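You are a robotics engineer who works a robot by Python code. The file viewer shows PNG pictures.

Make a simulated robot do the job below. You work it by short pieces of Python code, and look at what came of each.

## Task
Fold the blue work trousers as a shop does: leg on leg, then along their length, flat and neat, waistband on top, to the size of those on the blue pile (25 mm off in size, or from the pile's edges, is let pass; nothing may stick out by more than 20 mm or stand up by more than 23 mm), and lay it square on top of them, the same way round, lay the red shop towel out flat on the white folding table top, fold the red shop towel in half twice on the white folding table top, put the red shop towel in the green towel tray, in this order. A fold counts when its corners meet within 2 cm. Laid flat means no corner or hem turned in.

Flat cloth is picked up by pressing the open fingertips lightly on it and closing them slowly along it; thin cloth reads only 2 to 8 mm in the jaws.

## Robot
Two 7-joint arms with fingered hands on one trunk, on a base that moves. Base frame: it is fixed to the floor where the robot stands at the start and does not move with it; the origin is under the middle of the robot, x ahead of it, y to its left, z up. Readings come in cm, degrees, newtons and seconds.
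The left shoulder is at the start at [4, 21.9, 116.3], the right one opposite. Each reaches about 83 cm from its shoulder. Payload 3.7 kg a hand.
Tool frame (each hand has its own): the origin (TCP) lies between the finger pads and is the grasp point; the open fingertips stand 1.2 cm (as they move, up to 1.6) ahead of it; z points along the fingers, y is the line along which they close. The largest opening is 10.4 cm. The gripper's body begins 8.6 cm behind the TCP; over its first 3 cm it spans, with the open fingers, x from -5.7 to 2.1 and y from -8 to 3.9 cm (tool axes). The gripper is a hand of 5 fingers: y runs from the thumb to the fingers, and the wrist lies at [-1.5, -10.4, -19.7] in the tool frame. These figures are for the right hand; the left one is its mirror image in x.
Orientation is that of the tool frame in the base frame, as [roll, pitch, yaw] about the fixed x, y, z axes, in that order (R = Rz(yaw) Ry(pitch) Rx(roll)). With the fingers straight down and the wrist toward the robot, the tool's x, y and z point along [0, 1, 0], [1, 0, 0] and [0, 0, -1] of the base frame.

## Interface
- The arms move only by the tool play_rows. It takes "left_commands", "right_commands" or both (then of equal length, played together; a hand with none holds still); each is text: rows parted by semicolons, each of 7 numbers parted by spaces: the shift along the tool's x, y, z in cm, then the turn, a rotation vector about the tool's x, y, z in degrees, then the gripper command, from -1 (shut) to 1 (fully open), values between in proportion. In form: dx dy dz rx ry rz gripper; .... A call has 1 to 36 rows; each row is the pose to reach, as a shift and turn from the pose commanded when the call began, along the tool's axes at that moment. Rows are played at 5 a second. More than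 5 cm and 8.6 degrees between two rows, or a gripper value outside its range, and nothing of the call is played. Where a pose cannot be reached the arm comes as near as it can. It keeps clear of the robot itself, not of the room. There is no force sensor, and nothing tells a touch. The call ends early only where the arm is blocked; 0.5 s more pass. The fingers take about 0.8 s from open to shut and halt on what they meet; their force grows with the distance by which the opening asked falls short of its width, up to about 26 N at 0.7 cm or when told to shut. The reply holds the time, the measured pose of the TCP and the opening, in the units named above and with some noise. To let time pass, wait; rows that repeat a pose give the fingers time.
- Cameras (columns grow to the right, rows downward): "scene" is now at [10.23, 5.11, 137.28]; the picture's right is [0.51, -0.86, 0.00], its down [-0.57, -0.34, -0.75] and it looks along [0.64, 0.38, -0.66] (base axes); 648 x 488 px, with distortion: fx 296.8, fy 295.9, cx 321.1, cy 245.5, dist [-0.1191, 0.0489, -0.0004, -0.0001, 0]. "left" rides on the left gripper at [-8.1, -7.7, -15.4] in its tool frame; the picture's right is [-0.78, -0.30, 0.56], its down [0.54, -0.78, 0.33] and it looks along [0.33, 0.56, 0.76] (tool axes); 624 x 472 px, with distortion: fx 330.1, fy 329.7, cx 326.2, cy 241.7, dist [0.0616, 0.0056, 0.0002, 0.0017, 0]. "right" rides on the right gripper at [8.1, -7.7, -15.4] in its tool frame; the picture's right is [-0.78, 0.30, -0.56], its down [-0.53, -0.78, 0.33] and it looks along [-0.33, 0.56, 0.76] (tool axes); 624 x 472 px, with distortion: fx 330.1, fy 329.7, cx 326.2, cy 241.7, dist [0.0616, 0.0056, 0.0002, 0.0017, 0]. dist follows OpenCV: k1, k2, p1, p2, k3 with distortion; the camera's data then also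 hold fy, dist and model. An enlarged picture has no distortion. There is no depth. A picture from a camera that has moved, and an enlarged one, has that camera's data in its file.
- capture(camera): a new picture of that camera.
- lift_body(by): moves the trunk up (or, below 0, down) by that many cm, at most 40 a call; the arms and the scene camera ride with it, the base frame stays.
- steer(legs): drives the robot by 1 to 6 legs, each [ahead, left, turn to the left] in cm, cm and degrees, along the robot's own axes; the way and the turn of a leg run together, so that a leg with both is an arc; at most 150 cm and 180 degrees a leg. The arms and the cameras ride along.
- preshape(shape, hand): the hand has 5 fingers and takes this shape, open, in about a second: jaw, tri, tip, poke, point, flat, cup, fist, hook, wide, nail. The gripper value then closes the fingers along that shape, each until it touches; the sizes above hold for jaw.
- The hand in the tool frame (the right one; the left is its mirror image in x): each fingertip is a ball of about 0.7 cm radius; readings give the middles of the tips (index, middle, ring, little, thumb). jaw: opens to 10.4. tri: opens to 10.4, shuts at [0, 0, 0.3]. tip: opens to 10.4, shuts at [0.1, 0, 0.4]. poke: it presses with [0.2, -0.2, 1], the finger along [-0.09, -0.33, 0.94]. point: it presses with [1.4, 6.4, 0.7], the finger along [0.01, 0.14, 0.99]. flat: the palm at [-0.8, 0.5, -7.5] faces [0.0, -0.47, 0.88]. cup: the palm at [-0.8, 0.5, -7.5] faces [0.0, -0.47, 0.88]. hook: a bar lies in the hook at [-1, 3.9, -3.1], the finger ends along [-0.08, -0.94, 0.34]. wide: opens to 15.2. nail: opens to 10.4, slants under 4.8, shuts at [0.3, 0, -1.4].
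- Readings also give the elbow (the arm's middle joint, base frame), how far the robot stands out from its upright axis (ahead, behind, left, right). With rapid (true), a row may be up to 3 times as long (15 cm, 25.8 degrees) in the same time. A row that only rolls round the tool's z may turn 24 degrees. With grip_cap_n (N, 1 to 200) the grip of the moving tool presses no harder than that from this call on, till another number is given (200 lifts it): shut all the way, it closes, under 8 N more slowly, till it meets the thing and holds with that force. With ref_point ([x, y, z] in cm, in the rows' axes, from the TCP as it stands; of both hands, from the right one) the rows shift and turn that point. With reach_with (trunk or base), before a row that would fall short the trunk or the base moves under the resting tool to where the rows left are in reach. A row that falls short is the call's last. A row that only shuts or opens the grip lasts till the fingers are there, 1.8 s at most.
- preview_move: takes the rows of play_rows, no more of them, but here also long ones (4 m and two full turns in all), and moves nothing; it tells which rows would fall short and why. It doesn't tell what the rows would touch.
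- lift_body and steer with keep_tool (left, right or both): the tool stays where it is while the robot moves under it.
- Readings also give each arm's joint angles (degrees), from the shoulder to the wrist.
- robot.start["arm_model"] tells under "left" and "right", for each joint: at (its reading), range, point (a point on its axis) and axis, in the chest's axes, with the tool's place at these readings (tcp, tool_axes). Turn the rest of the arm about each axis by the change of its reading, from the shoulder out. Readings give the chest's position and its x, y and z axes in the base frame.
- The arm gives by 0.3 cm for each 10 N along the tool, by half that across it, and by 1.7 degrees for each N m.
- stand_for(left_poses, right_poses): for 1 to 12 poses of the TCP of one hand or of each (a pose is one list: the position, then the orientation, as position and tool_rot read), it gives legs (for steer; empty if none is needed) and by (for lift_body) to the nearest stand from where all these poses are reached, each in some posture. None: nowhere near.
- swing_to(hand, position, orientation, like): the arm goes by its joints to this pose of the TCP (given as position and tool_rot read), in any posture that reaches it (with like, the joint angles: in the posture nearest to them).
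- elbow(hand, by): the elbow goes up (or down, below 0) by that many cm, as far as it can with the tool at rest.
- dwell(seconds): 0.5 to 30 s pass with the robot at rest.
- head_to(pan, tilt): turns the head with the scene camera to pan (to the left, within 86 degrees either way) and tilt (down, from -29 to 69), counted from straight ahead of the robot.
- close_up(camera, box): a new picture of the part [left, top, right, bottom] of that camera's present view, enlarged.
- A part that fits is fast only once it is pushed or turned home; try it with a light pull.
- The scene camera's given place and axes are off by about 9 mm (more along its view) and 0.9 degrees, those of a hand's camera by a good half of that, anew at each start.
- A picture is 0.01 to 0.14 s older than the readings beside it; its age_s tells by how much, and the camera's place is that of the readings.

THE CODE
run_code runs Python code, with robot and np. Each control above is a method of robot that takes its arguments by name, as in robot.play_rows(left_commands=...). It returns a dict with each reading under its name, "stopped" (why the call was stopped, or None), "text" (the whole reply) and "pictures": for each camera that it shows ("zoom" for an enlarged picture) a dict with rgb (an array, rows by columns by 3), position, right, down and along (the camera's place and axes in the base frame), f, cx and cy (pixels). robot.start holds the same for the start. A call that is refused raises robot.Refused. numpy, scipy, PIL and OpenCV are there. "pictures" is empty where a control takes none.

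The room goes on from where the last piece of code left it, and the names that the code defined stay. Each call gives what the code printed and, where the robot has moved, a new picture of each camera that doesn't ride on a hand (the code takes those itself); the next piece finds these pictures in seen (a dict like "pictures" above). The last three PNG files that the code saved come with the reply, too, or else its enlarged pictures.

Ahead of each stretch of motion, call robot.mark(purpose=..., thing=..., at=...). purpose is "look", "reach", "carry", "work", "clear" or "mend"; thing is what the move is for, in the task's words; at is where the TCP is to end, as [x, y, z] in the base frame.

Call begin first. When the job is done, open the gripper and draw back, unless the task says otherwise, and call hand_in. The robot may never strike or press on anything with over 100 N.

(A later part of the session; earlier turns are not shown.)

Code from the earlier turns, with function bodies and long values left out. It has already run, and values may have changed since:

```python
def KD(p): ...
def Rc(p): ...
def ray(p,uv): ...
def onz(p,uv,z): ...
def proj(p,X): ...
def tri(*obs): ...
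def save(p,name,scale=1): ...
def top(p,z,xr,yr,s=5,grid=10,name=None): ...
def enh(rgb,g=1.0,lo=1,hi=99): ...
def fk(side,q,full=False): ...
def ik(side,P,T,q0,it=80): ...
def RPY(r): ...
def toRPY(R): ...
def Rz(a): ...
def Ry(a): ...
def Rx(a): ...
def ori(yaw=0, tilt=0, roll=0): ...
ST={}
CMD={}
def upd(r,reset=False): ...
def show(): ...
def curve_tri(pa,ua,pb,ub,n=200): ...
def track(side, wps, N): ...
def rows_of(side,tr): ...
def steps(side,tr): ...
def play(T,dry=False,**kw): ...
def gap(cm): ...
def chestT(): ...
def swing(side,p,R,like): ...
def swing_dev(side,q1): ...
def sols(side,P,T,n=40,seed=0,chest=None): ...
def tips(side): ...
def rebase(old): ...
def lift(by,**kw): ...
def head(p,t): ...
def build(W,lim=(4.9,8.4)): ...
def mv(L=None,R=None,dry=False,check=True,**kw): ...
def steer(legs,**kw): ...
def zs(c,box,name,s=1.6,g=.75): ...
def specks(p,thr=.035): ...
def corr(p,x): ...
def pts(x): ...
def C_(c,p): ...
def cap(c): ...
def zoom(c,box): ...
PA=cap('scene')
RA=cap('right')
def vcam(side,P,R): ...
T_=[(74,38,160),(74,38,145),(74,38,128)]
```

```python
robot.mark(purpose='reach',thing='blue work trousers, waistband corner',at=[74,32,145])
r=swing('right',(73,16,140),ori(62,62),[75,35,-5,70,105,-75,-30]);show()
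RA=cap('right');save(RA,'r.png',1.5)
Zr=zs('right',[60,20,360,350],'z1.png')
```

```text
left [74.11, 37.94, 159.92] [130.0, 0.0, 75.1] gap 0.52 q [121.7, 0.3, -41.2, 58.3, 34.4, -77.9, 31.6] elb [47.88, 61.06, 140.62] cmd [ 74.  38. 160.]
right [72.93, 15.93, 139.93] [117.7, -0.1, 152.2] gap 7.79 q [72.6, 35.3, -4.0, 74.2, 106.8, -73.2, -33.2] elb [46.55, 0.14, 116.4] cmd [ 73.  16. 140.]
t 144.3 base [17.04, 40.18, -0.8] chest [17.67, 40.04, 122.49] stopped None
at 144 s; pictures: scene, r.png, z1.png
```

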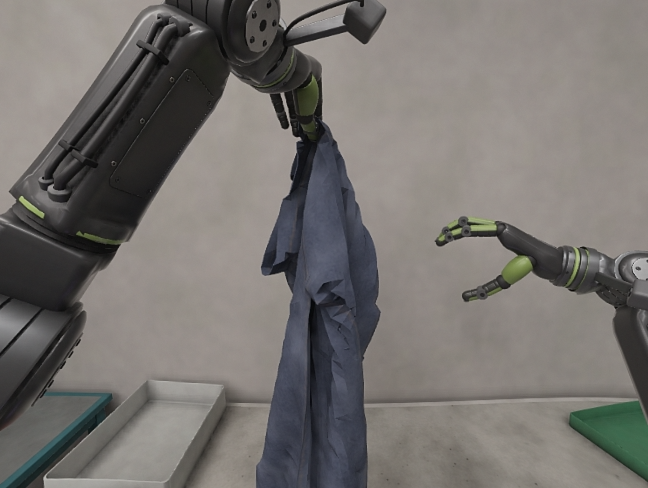

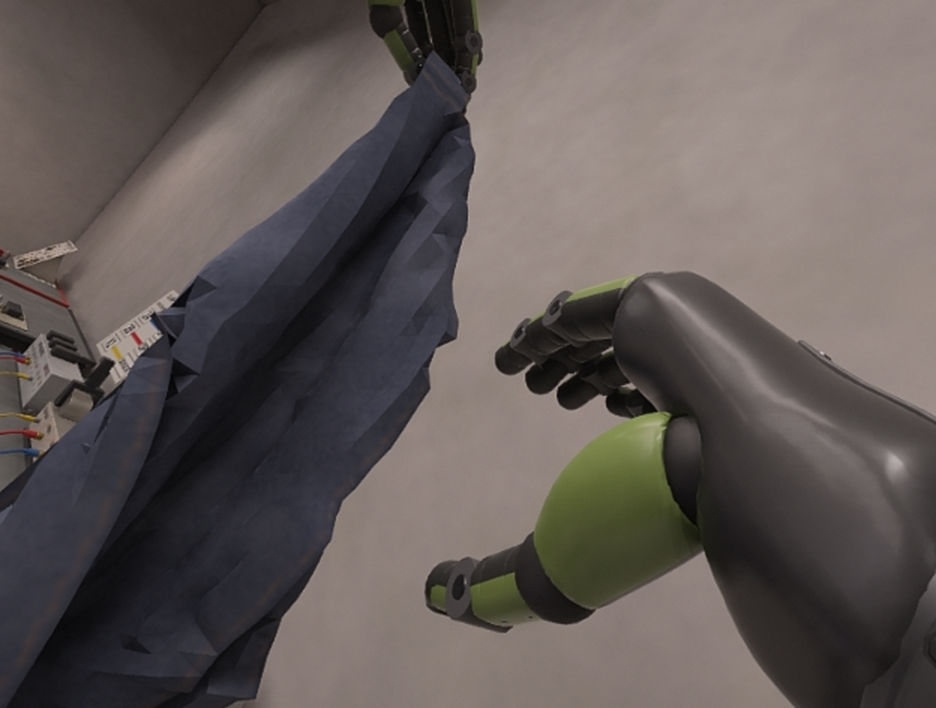

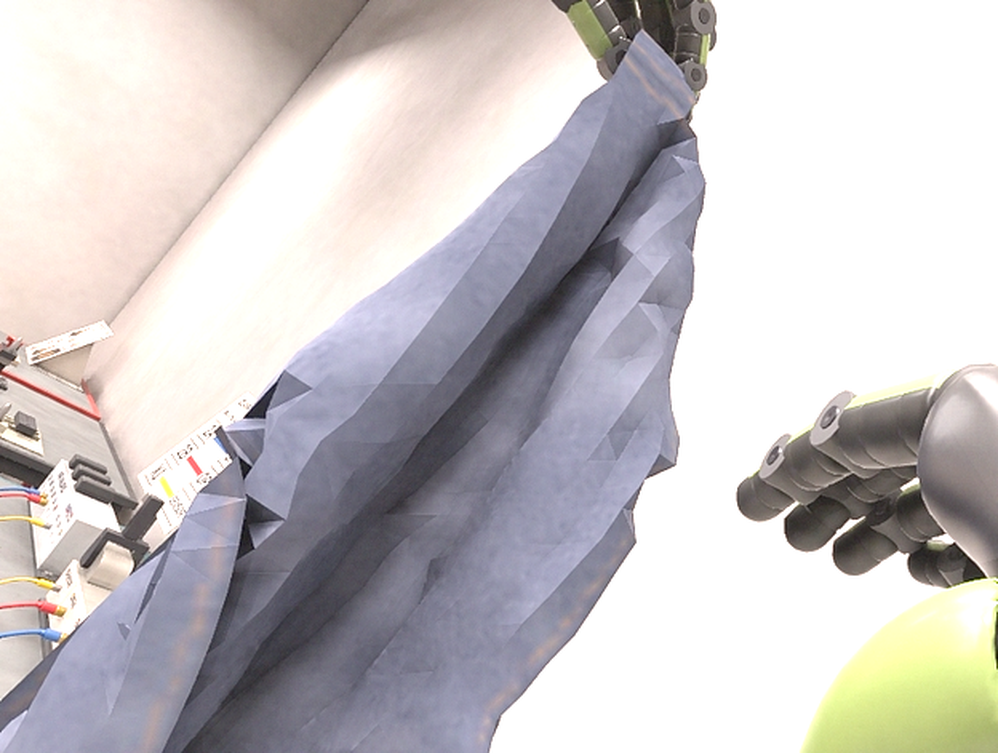

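```python
robot.mark(purpose='carry',thing='blue work trousers',at=[72,-20,84])
r=mv([(12,(72,38,156),ori(-15,48),-1)],[(12,(68,0,108),ori(25,20),gap(6))]);show()
r=steer([[1,-44,0]],keep_tool='left');show()
head(5,50)
Lw=[(10,(72,18,122),ori(-25,28),-1),(22,(72,-20,86),ori(-35,8),-1)]
r=mv(Lw);show()
PA=cap('scene');save(PA,'s.png',1.6);RA=cap('right');save(RA,'r.png',1.5)
```

```text
left [71.99, 38.03, 155.88] [131.6, -0.2, 75.0] gap 0.52 q [115.7, 3.8, -41.6, 72.8, 33.7, -85.1, 36.6] elb [49.15, 62.64, 137.83] cmd [ 72.  38. 156.]
right [67.96, -0.04, 107.93] [160.1, -0.2, 115.1] gap 5.98 q [18.9, 60.2, 8.3, 101.4, 80.9, -66.8, -17.2] elb [27.63, -9.35, 108.71] cmd [ 68.   0. 108.]
t 147.8 base [17.04, 40.18, -0.8] chest [17.61, 39.97, 122.58] stopped None
left [72.01, 37.86, 155.82] [131.9, 0.1, 74.7] gap 0.53 q [113.2, 43.1, -19.5, 57.8, 61.5, -84.6, -12.0] elb [43.21, 39.13, 133.92] cmd [ 72.02  37.83 155.94]
right [68.32, -44.31, 108.12] [160.0, -0.1, 114.7] gap 5.99 q [18.8, 60.2, 8.3, 101.1, 81.0, -66.8, -17.5] elb [28.08, -53.24, 108.72] cmd [ 68.36 -44.27 108.19]
t 157.3 base [17.85, -3.92, -0.6] chest [18.17, -3.74, 122.71] stopped None
left [72.88, -20.21, 85.59] [171.5, -0.4, 54.7] gap 0.48 q [50.4, -4.1, -65.7, 66.2, 20.9, -53.5, 31.7] elb [46.61, 13.62, 103.23] cmd [ 72. -20.  86.]
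right [68.22, -44.44, 108.02] [160.0, -0.2, 114.7] gap 5.99 q [19.0, 60.2, 8.1, 101.4, 80.8, -66.8, -17.1] elb [27.9, -53.66, 108.81] cmd [ 68.36 -44.27 108.19]
t 165.6 base [17.85, -3.91, -0.6] chest [18.04, -4.0, 122.57] stopped None
at 166 s; pictures: scene, s.png, r.png
```

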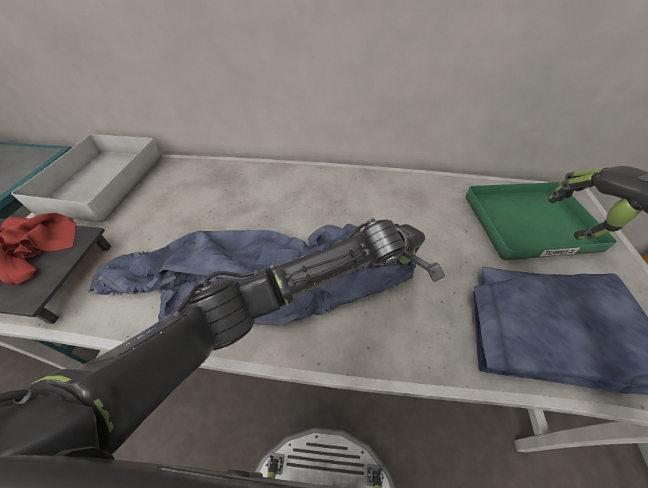

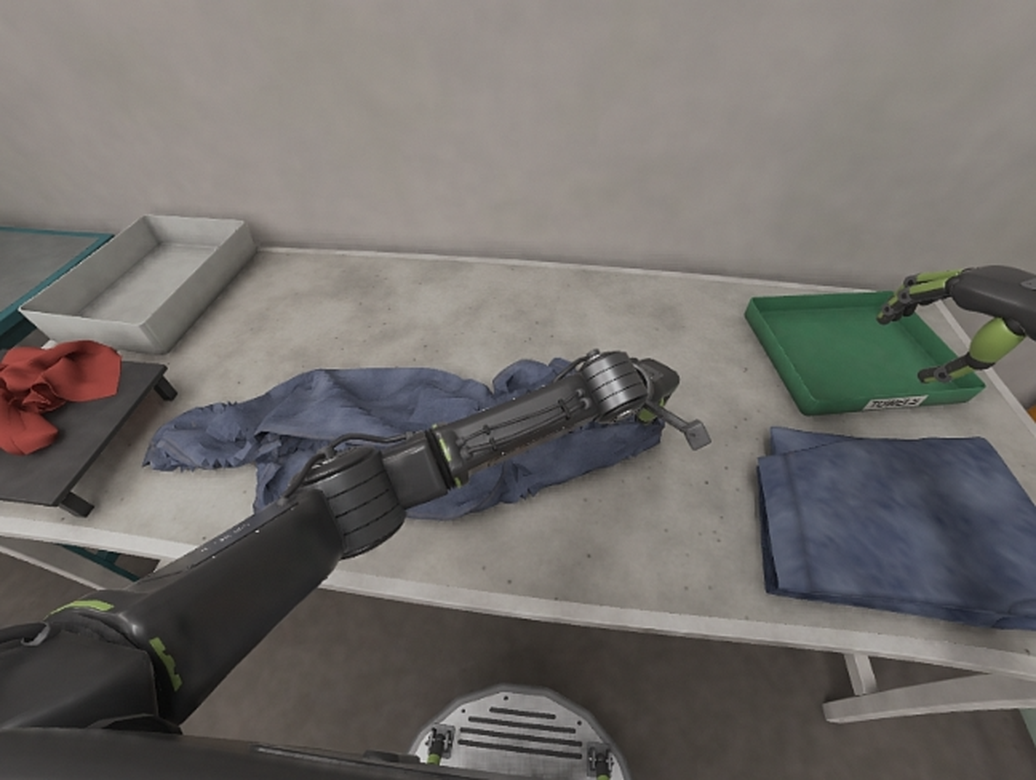

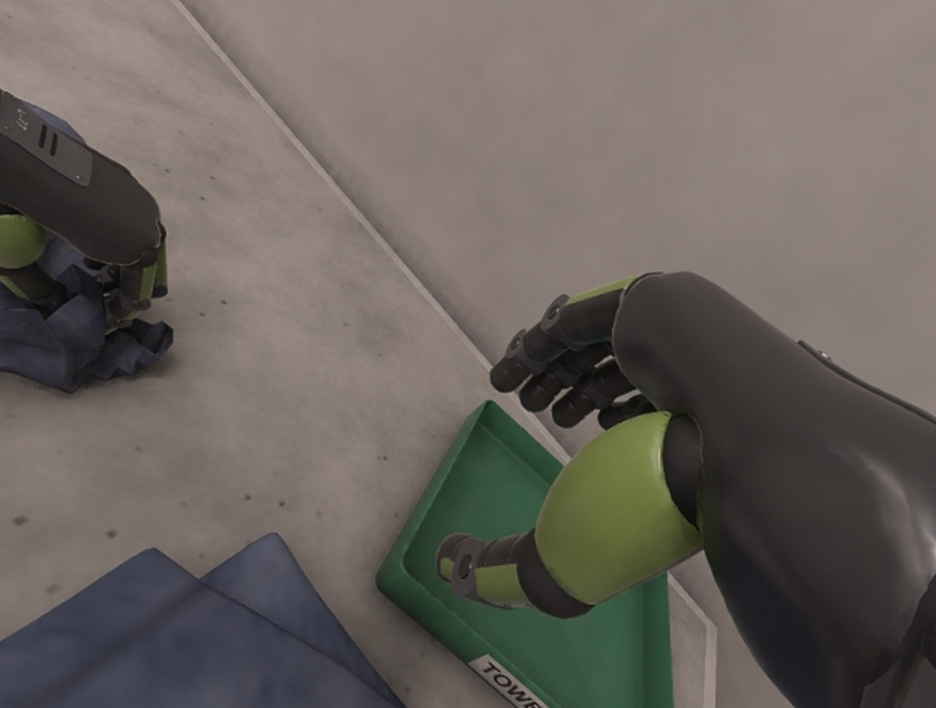

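```python
robot.mark(purpose='clear',thing='blue work trousers',at=[66,22,116])
r=mv([(4,(72,-20,85),None,gap(6)),(8,(72,-17,96),None,gap(6)),(18,(70,22,118),ori(-40,15),gap(6))],[(8,None,None,None),(18,(70,-28,106),ori(45,10),gap(6))]);show()
PA=cap('scene');RA=cap('right');LA=cap('left');save(RA,'r.png',1.5);save(LA,'l.png',1.5)
Zs=zs('scene',[270,195,440,325],'z1.png')
```

```text
left [70.57, 21.81, 117.73] [164.7, -0.5, 50.0] gap 5.89 q [70.1, 62.4, -41.1, 102.0, 90.2, -69.7, -4.5] elb [37.71, 45.48, 118.73] cmd [ 70.  22. 118.]
right [69.79, -28.31, 105.88] [169.9, -0.3, 135.0] gap 5.99 q [43.5, 46.4, -19.6, 101.8, 75.6, -79.1, -15.6] elb [37.99, -48.59, 107.93] cmd [ 70. -28. 106.]
t 172.0 base [17.85, -3.91, -0.6] chest [18.04, -3.79, 122.74] stopped None
at 172 s; pictures: scene, r.png, l.png, z1.png
```

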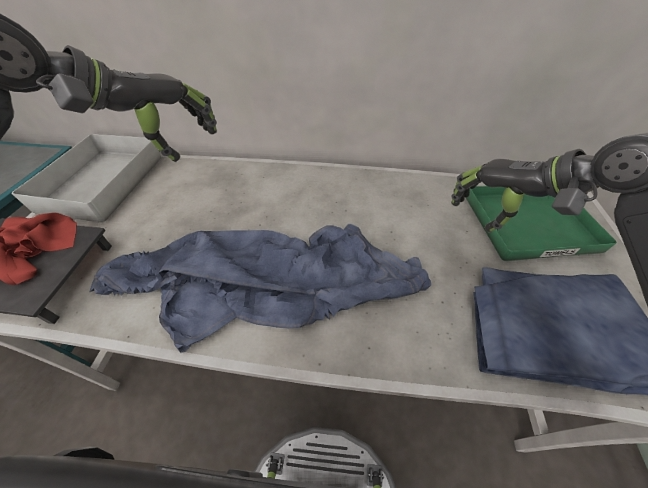

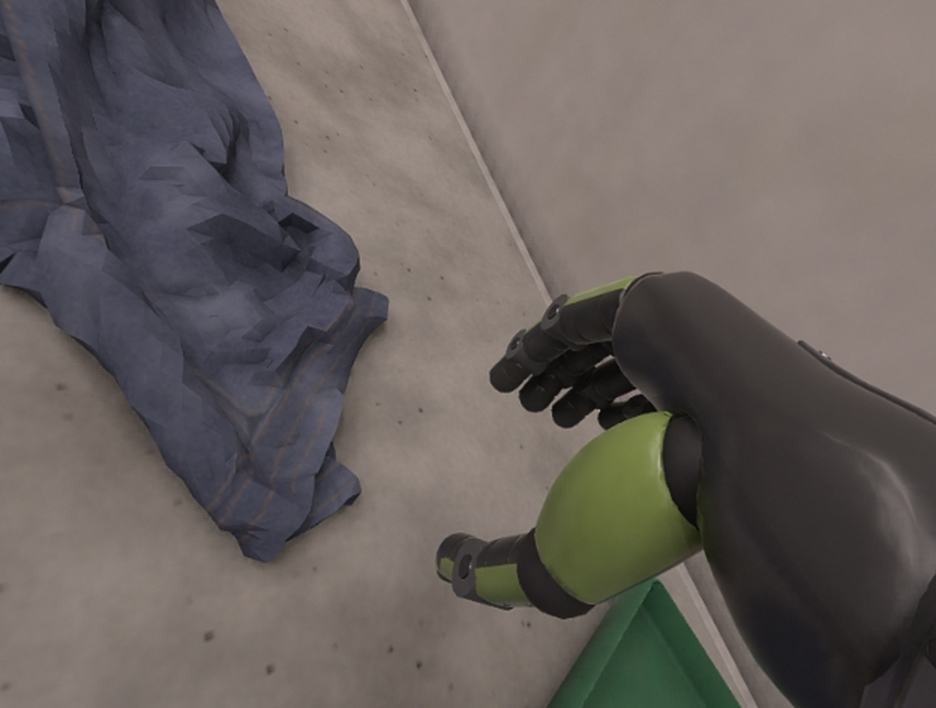

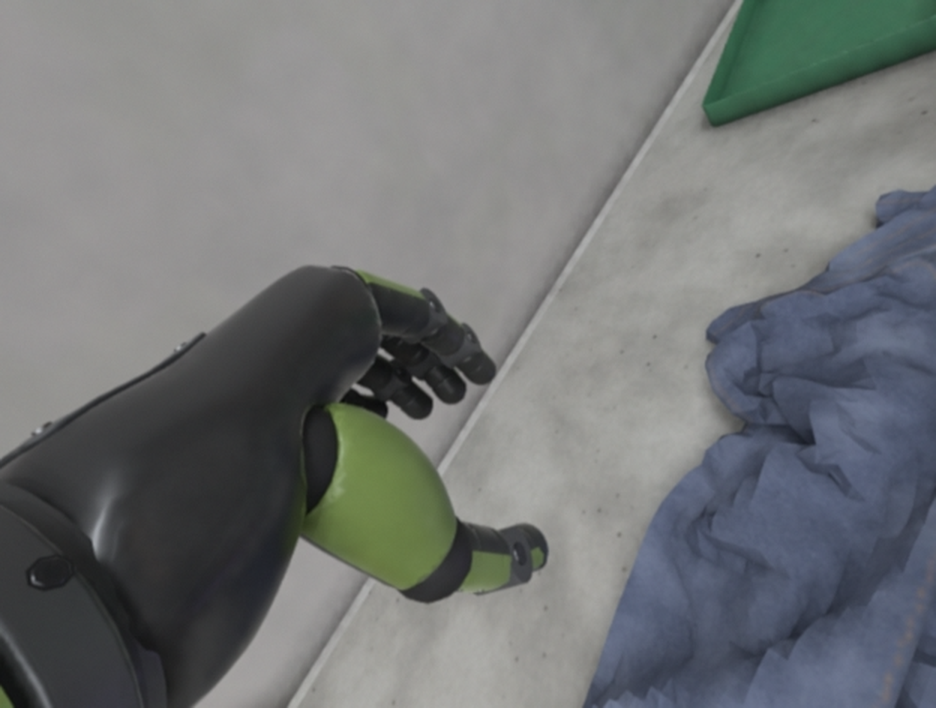

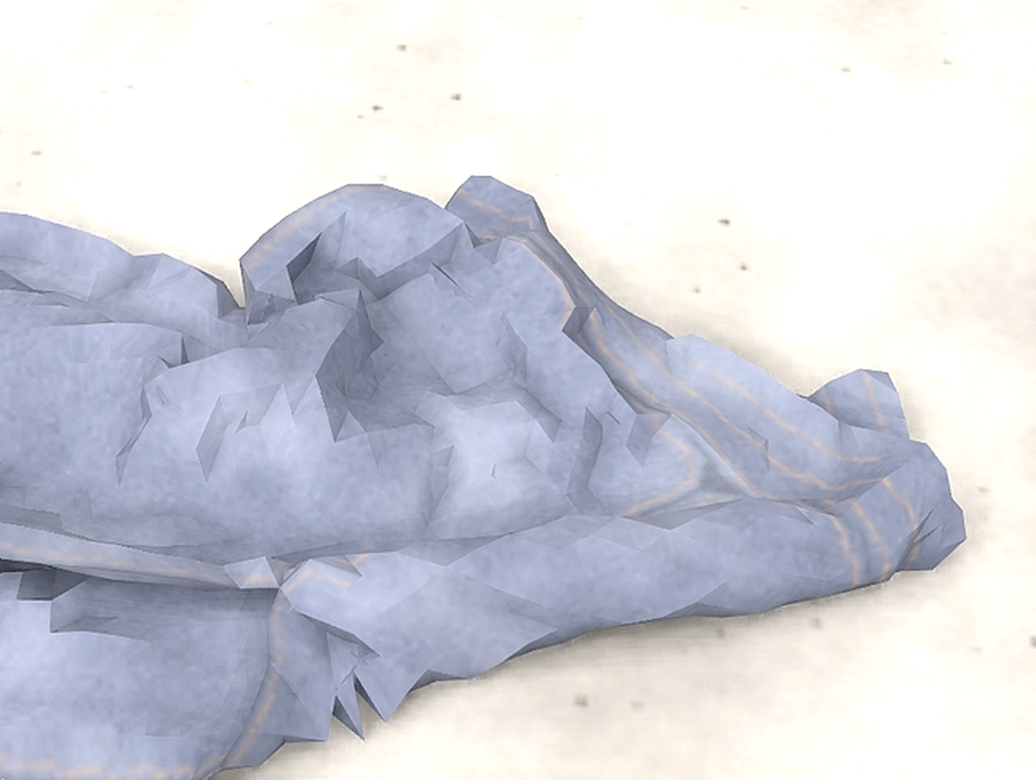

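```python
Zr=zs('right',[150,150,290,270],'z1.png');Zr2=zs('right',[120,265,270,385],'z2.png');Zs2=zs('scene',[80,205,330,360],'z3.png')
```

```text
at 172 s; pictures: z1.png, z2.png, z3.png
```

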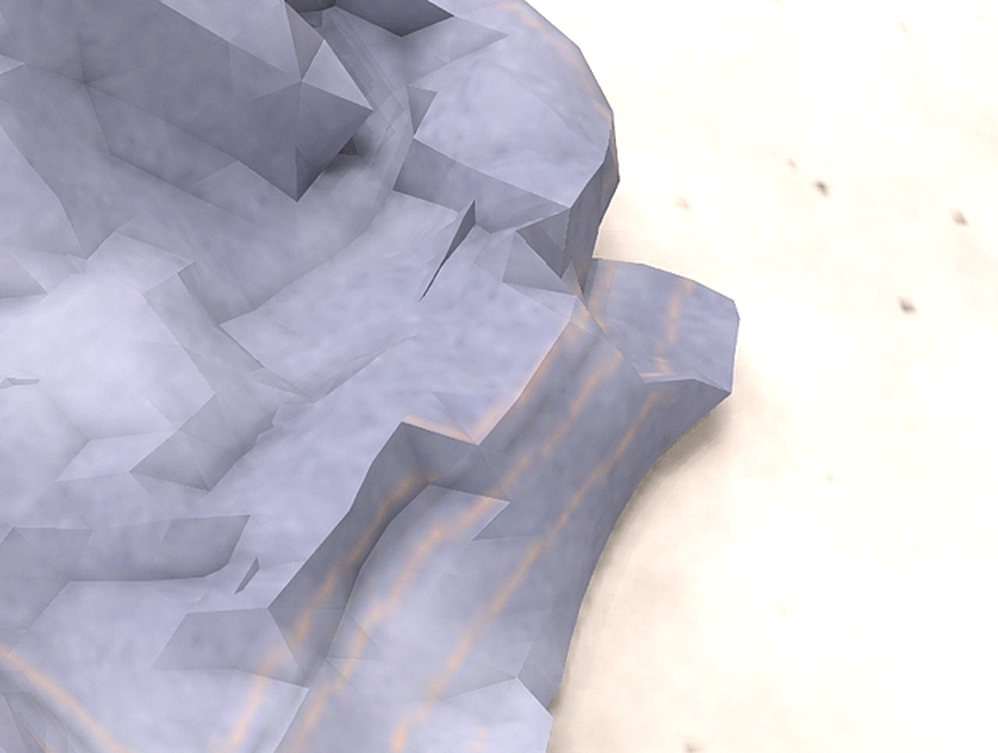

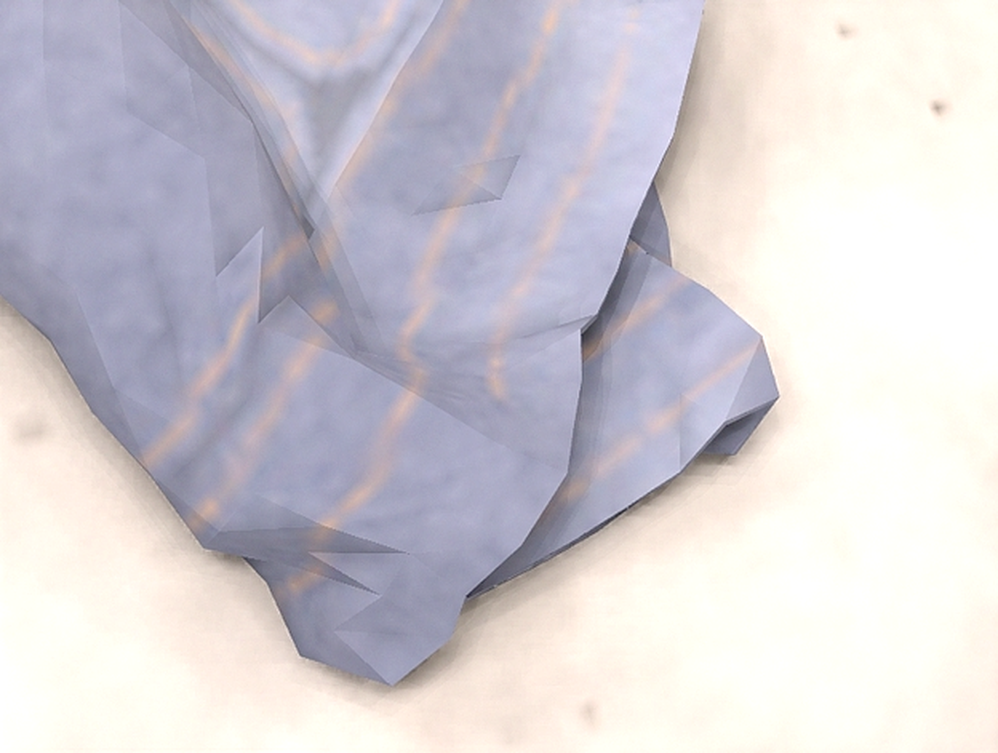

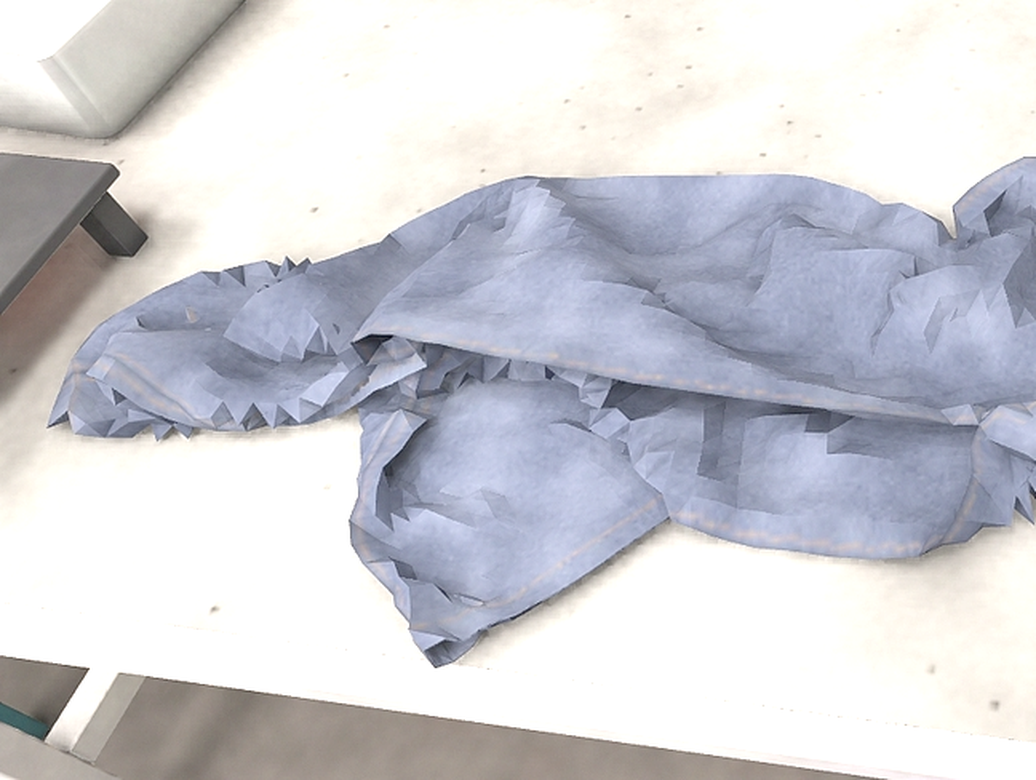

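```python
def T2(*o,s=1.6): 
    X,e=tri(*[(p,(u/s,v/s)) for p,u,v in o]);return X.round(1),e
print('far corner a',T2((Zs,491,177),(Zr,734,299)),T2((Zs,470,177),(Zr,650,265)),'b',T2((Zs,533,197),(Zr,731,391)),'root',T2((Zs,446,207),(Zr,594,259)))
print('junction',T2((Zs,706,487),(Zr2,330,100)))
print('line1 end',T2((Zs,890,462),(Zr2,500,395)))
print('near corner',T2((Zs,888,373),(Zr2,778,398)),T2((Zs,862,370),(Zr2,762,338)))
print('tip',T2((Zs,965,538),(Zr2,391,684)),T2((Zs,933,569),(Zr2,301,656)))
print('crotch',tri((Zs,(283/1.6,590/1.6)),(RA,(62/1.5,205/1.5))))
save(top(PA,81.5,(40,100),(-40,70),9,5),'t.png')
```

```text
far corner a (array([87. , -6.7, 83.2]), [0.33, 0.33]) (array([85.3, -5.8, 83.9]), [0.35, 0.35]) b (array([86.6, -8.8, 82.3]), [0.26, 0.26]) root (array([84.7, -4.7, 82.5]), [0.23, 0.23])
junction (array([ 71.7, -16.4,  80.5]), [0.27, 0.27])
line1 end (array([ 71.5, -23.4,  83.6]), [0.36, 0.36])
near corner (array([ 77.7, -24.6,  81.6]), [0.2, 0.2]) (array([ 77.7, -23.4,  81.8]), [0.24, 0.24])
tip (array([ 69.6, -27. ,  81. ]), [0.17, 0.17]) (array([ 68.8, -25.9,  79.7]), [0.19, 0.19])
crotch (array([63.32,  0.94, 83.43]), [0.23, 0.23])
at 172 s; pictures: t.png
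```

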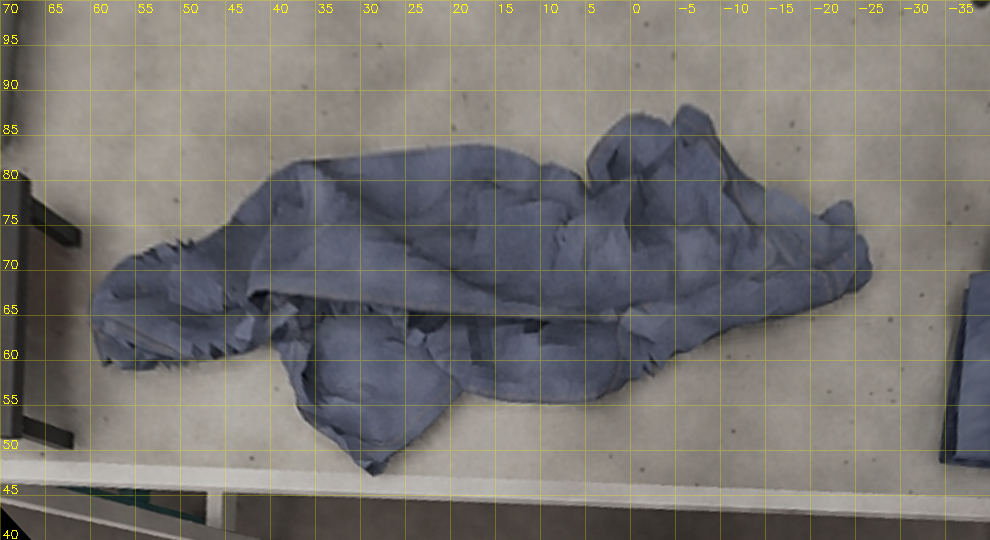

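```python
robot.mark(purpose='reach',thing='blue work trousers, waistband corner',at=[84.6,-7.8,81.5])
r=steer([[5.5,-15,0]]);show()
Lw=[(10,(82,-6,98),ori(10,8),gap(6)),(15,(84.8,-7.6,88),ori(28,3),gap(6))]
Rw=[(12,(72,-44,100),ori(30,5),gap(6))]
r=mv(Lw,Rw);show()
LA=cap('left');save(LA,'l.png',1.5);RA=cap('right');save(RA,'r.png',1.5)
```

```text
left [75.75, 6.73, 117.92] [164.6, -0.6, 49.9] gap 5.89 q [70.1, 62.5, -41.1, 102.0, 90.2, -69.7, -4.5] elb [43.07, 30.32, 118.83] cmd [ 75.18   6.92 118.19]
right [75.14, -43.39, 105.84] [169.9, -0.3, 134.8] gap 5.99 q [43.5, 46.4, -19.6, 101.7, 75.6, -79.1, -15.8] elb [43.37, -63.8, 107.77] cmd [ 75.35 -43.08 105.96]
t 174.0 base [23.03, -18.91, -0.8] chest [23.53, -18.8, 122.68] stopped None
left [85.69, -7.86, 87.76] [176.4, 0.0, 118.0] gap 5.89 q [57.2, 15.2, -65.3, 71.5, 15.5, -83.6, 78.6] elb [53.84, 9.4, 106.75] cmd [84.8 -7.6 88. ]
right [71.73, -44.29, 99.88] [175.1, -0.3, 120.3] gap 5.99 q [31.5, 50.3, -19.9, 113.5, 61.2, -75.5, 3.4] elb [38.75, -65.13, 105.99] cmd [ 72. -44. 100.]
t 178.1 base [23.03, -18.9, -0.8] chest [23.52, -18.87, 122.73] stopped None
at 178 s; pictures: scene, l.png, r.png
```

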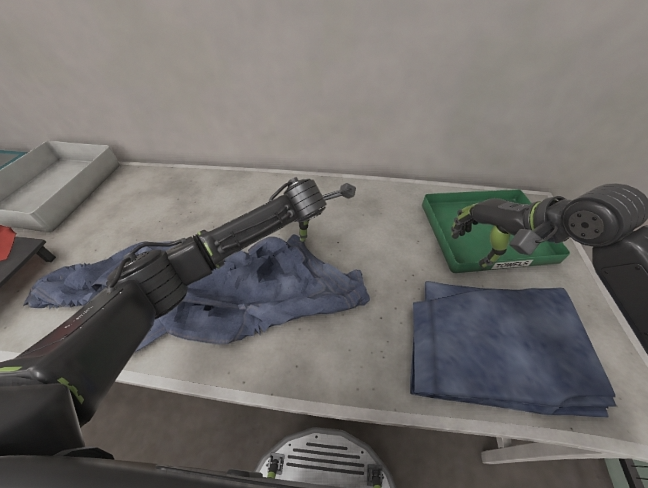

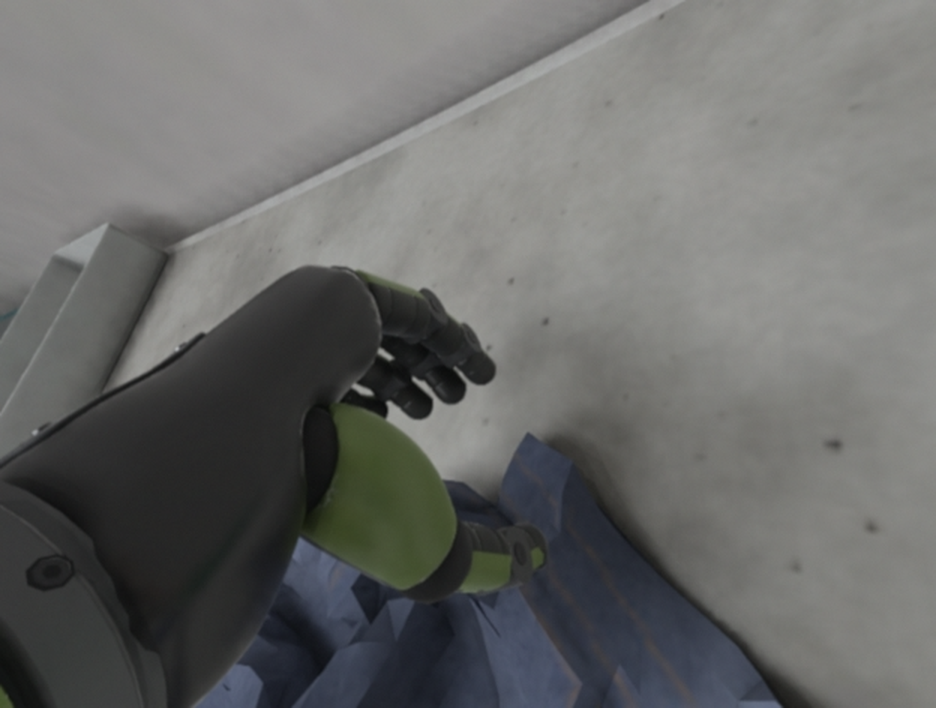

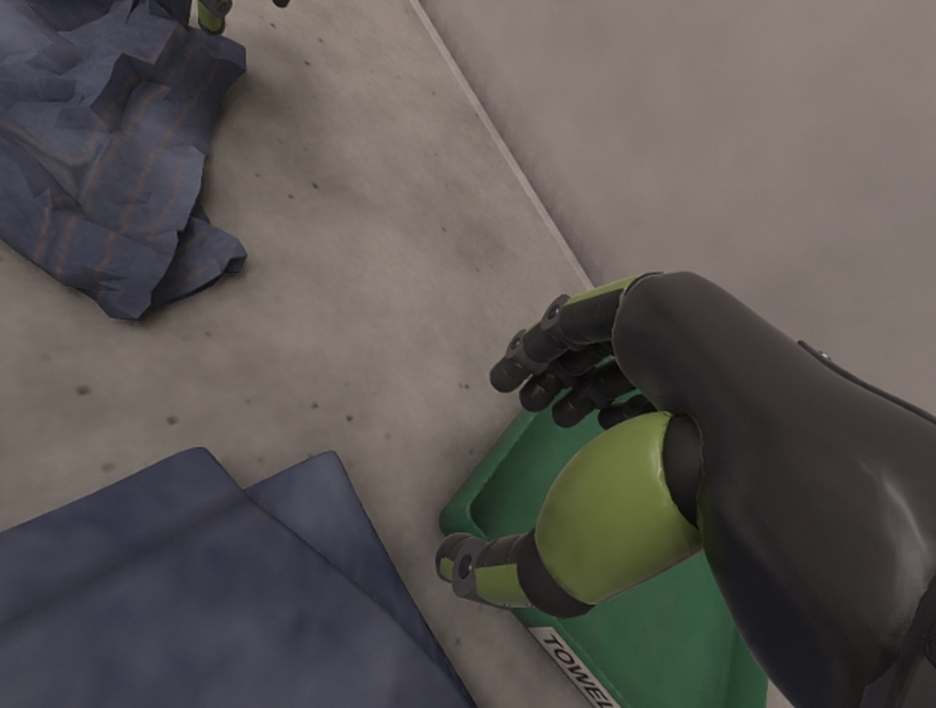

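```python
CONTACT={'left':False,'right':False}
_mv=mv
def mv(L=None,R=None,press=None,**kw):
    for s in CMD:
        if not CONTACT[s]: CMD[s]=(np.array(ST[s+'_position'],float),RPY(ST[s+'_tool_rot']))
    r=_mv(L,R,**kw)
    if not kw.get('dry'):
        for s,w in(('left',L),('right',R)):
            if w: CONTACT[s]=bool(press) and (press is True or s in press)
    return r
print(tri((LA,(528/1.5,433/1.5)),(RA,(245/1.5,47/1.5))),tri((LA,(572/1.5,462/1.5)),(RA,(246/1.5,70/1.5))))
r=mv([(6,(85.4,-7.0,81.2),ori(28,0),gap(6.5))],press=True);show();print(tips('left'))
LA=cap('left');save(LA,'l.png',1.5)
```

```text
(array([87.78, -6.23, 82.31]), [0.01, 0.01]) (array([86.3 , -8.84, 82.52]), [0.03, 0.03])
left [85.43, -6.86, 81.38] [-179.8, 0.2, 118.0] gap 6.48 q [53.2, 13.6, -64.6, 62.5, 15.8, -74.9, 77.4] elb [53.12, 8.47, 104.84] cmd [85.4 -7.  81.2]
right [71.69, -44.29, 99.91] [175.1, -0.3, 120.3] gap 5.99 q [31.5, 50.3, -19.9, 113.4, 61.2, -75.4, 3.4] elb [38.75, -65.13, 105.99] cmd [ 71.73 -44.29  99.88]
t 179.6 base [23.03, -18.9, -0.8] chest [23.28, -18.9, 122.65] stopped None
[[89.18 -5.52 80.99]
 [88.32 -4.11 80.86]
 [87.64 -2.5  81.41]
 [87.19 -1.2  82.46]
 [81.85 -8.75 81.08]]
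at 180 s; pictures: scene, l.png
```

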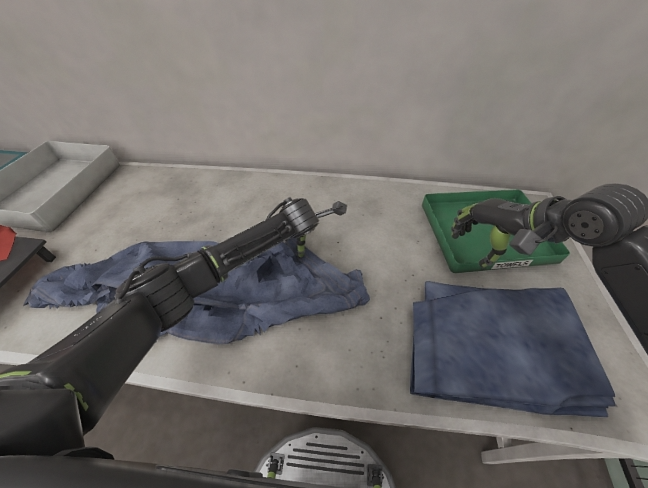

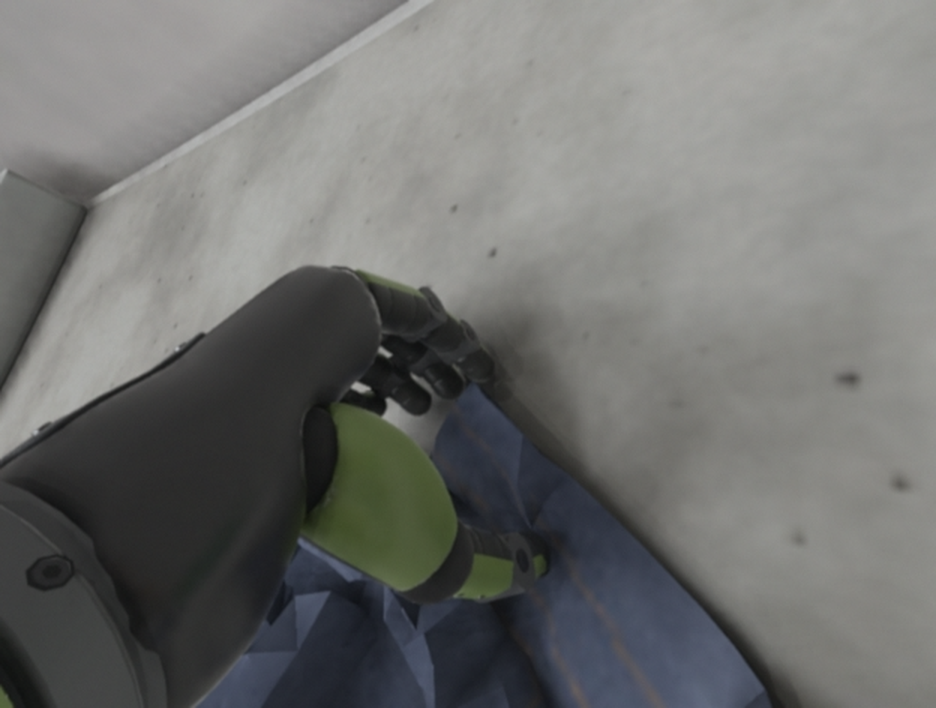

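```python
r=mv([(7,None,None,-1),(9,None,None,-1)],press=True);print(ST['left_finger_gap'],ST['left_fingertips'])
robot.mark(purpose='work',thing='blue work trousers, open out the waist',at=[56,-17,90])
r=mv([(5,(82,-9,91),ori(24,0),-1),(10,(70,-13,98),ori(15,0),-1),(17,(57,-17,91),ori(5,-8),-1)]);show();print(ST['left_fingertips'])
LA=cap('left');save(LA,'l.png',1.5);RA=cap('right');save(RA,'r.png',1.5)
```

```text
0.0 [[-0.61, 0.68, 0.45], [1.08, 0.46, 0.64], [2.79, 0.31, 0.09], [4.16, 0.29, -1.1], [-0.06, -1.24, 0.44]]
left [57.05, -16.96, 90.88] [-171.9, 0.1, 95.2] gap 0.0 q [60.8, 22.0, -87.1, 127.1, 34.4, -106.9, 101.6] elb [53.99, 12.86, 107.92] cmd [ 57. -17.  91.]
right [71.71, -44.31, 99.85] [175.1, -0.3, 120.3] gap 5.99 q [31.5, 50.3, -20.0, 113.3, 61.3, -75.5, 3.4] elb [38.79, -64.94, 105.93] cmd [ 71.7  -44.28  99.87]
t 187.2 base [23.03, -18.9, -0.8] chest [23.33, -18.92, 122.71] stopped None
[[-0.55, 0.52, 0.51], [1.29, 0.57, 0.5], [2.77, 0.15, 0.05], [4.23, 0.16, -1.35], [0.11, -0.8, 0.42]]
at 187 s; pictures: scene, l.png, r.png
```

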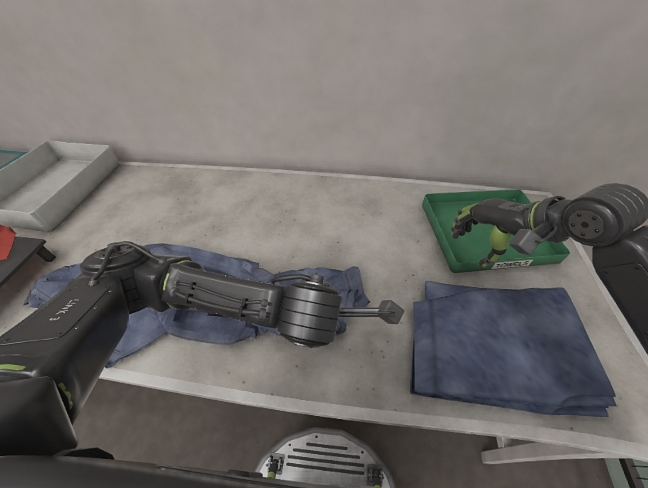

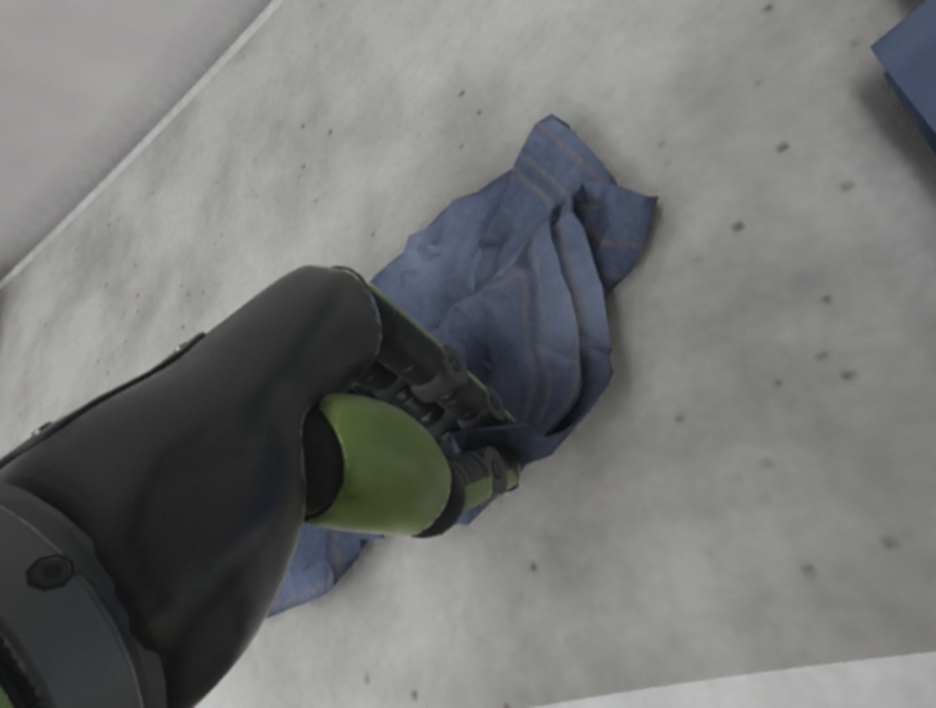

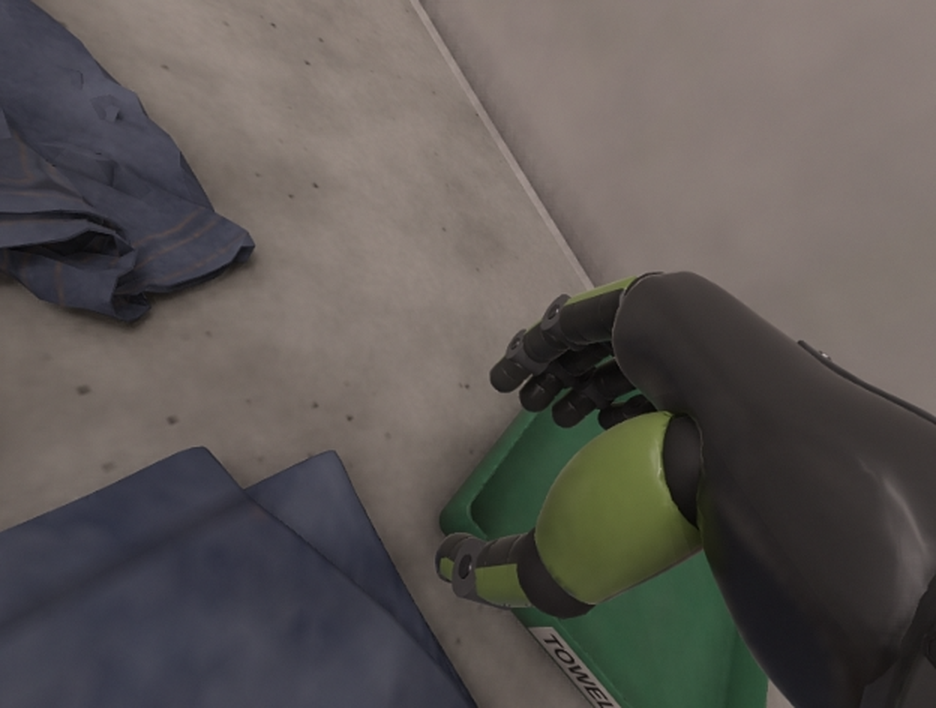

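```python
Zl=zs('left',[300,60,460,220],'z1.png');Zl2=zs('left',[260,220,420,350],'z2.png');Zr=zs('right',[0,80,190,230],'z3.png')
```

```text
at 187 s; pictures: z1.png, z2.png, z3.png
```

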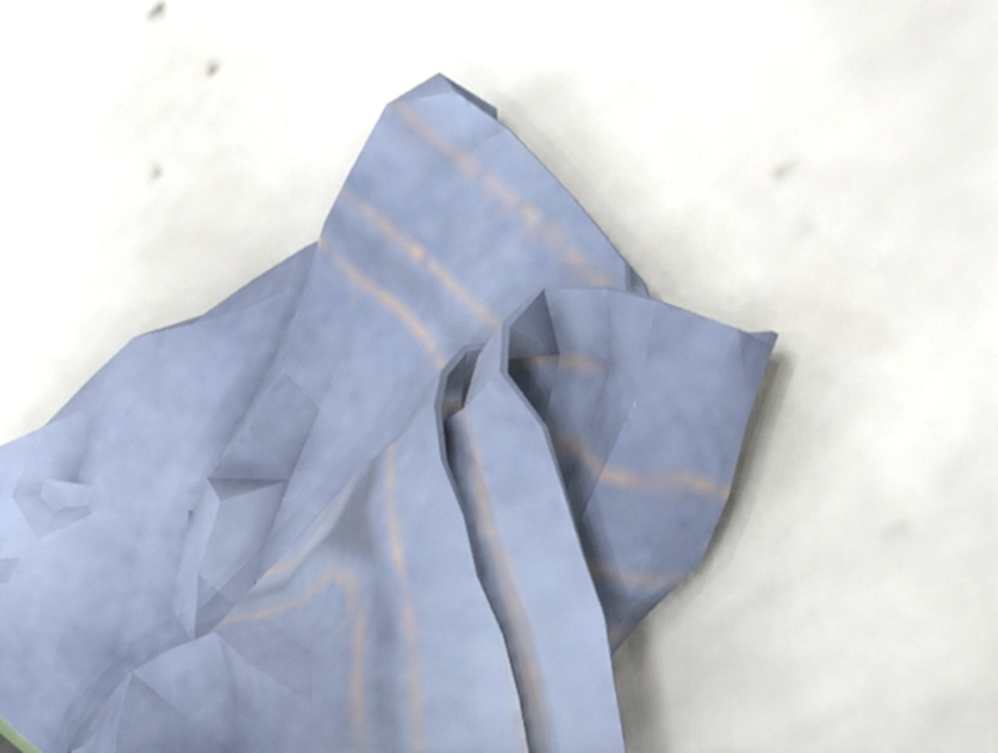

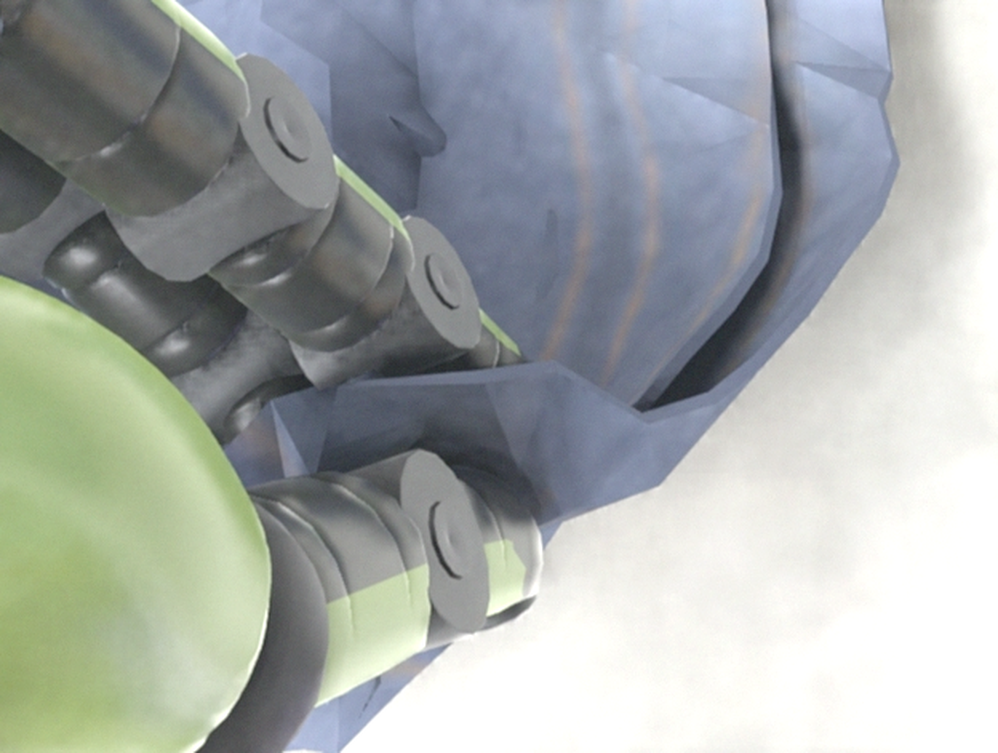

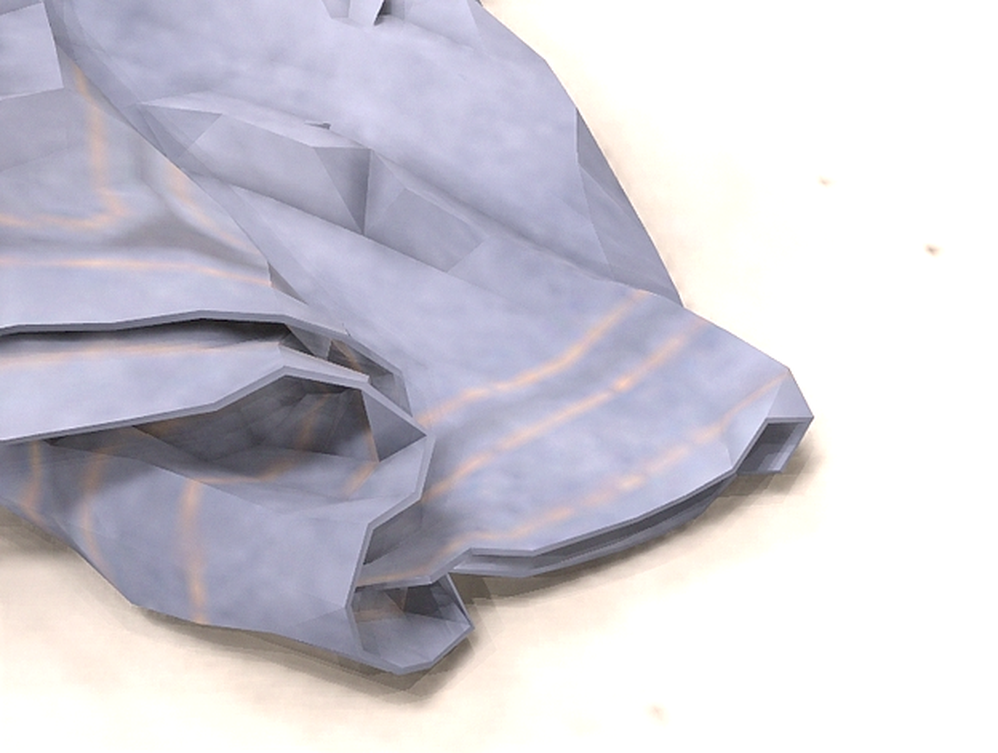

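```python
print(T2((Zl,440,74),(Zr,812,417)),T2((Zl,388,104),(Zr,790,369)),T2((Zl,320,243),(Zr,640,292)),T2((Zl,627,262),(Zr,470,550)),T2((Zl,545,291),(Zr,430,435)))
```

```text
(array([ 78.6, -23.7,  81.2]), [0.12, 0.12]) (array([ 78.7, -22.5,  81.3]), [0.12, 0.12]) (array([ 76.7, -20. ,  81.2]), [0.1, 0.1]) (array([ 70.7, -25.3,  82.4]), [0.13, 0.13]) (array([ 70.6, -23.7,  83.5]), [0.13, 0.13])
at 187 s; pictures: none, as the robot has not moved
```

```python
robot.mark(purpose='reach',thing='blue work trousers, second waistband corner',at=[76.4,-21.9,81.2])
r=mv([(8,(54.5,-16,89),ori(0,-6),-1)],[(7,(76,-25,91),ori(14,2),gap(6)),(10,(76.5,-21.9,85),ori(12,0),gap(6)),(14,(76.5,-21.9,81.1),ori(12,0),gap(6))],press=['right']);show();print(tips('right'))
RA=cap('right');save(RA,'r.png',1.5)
```

```text
left [54.46, -15.92, 89.12] [-174.1, 0.1, 90.1] gap 0.0 q [58.4, 24.5, -92.6, 132.0, 27.1, -105.1, 101.0] elb [52.55, 13.76, 107.11] cmd [ 54.5 -16.   89. ]
right [76.63, -21.86, 81.41] [180.0, 0.1, 101.9] gap 5.99 q [34.3, 11.0, -48.4, 84.9, 11.3, -69.7, 35.8] elb [45.58, -45.29, 97.43] cmd [ 76.5 -21.9  81.1]
t 191.2 base [23.03, -18.9, -0.8] chest [23.43, -18.74, 122.64] stopped None
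[[ 80.09 -20.55  81.16]
 [ 80.45 -22.15  80.95]
 [ 80.79 -23.75  81.45]
 [ 81.43 -25.15  82.62]
 [ 73.02 -22.76  81.08]]
at 191 s; pictures: scene, r.png
```

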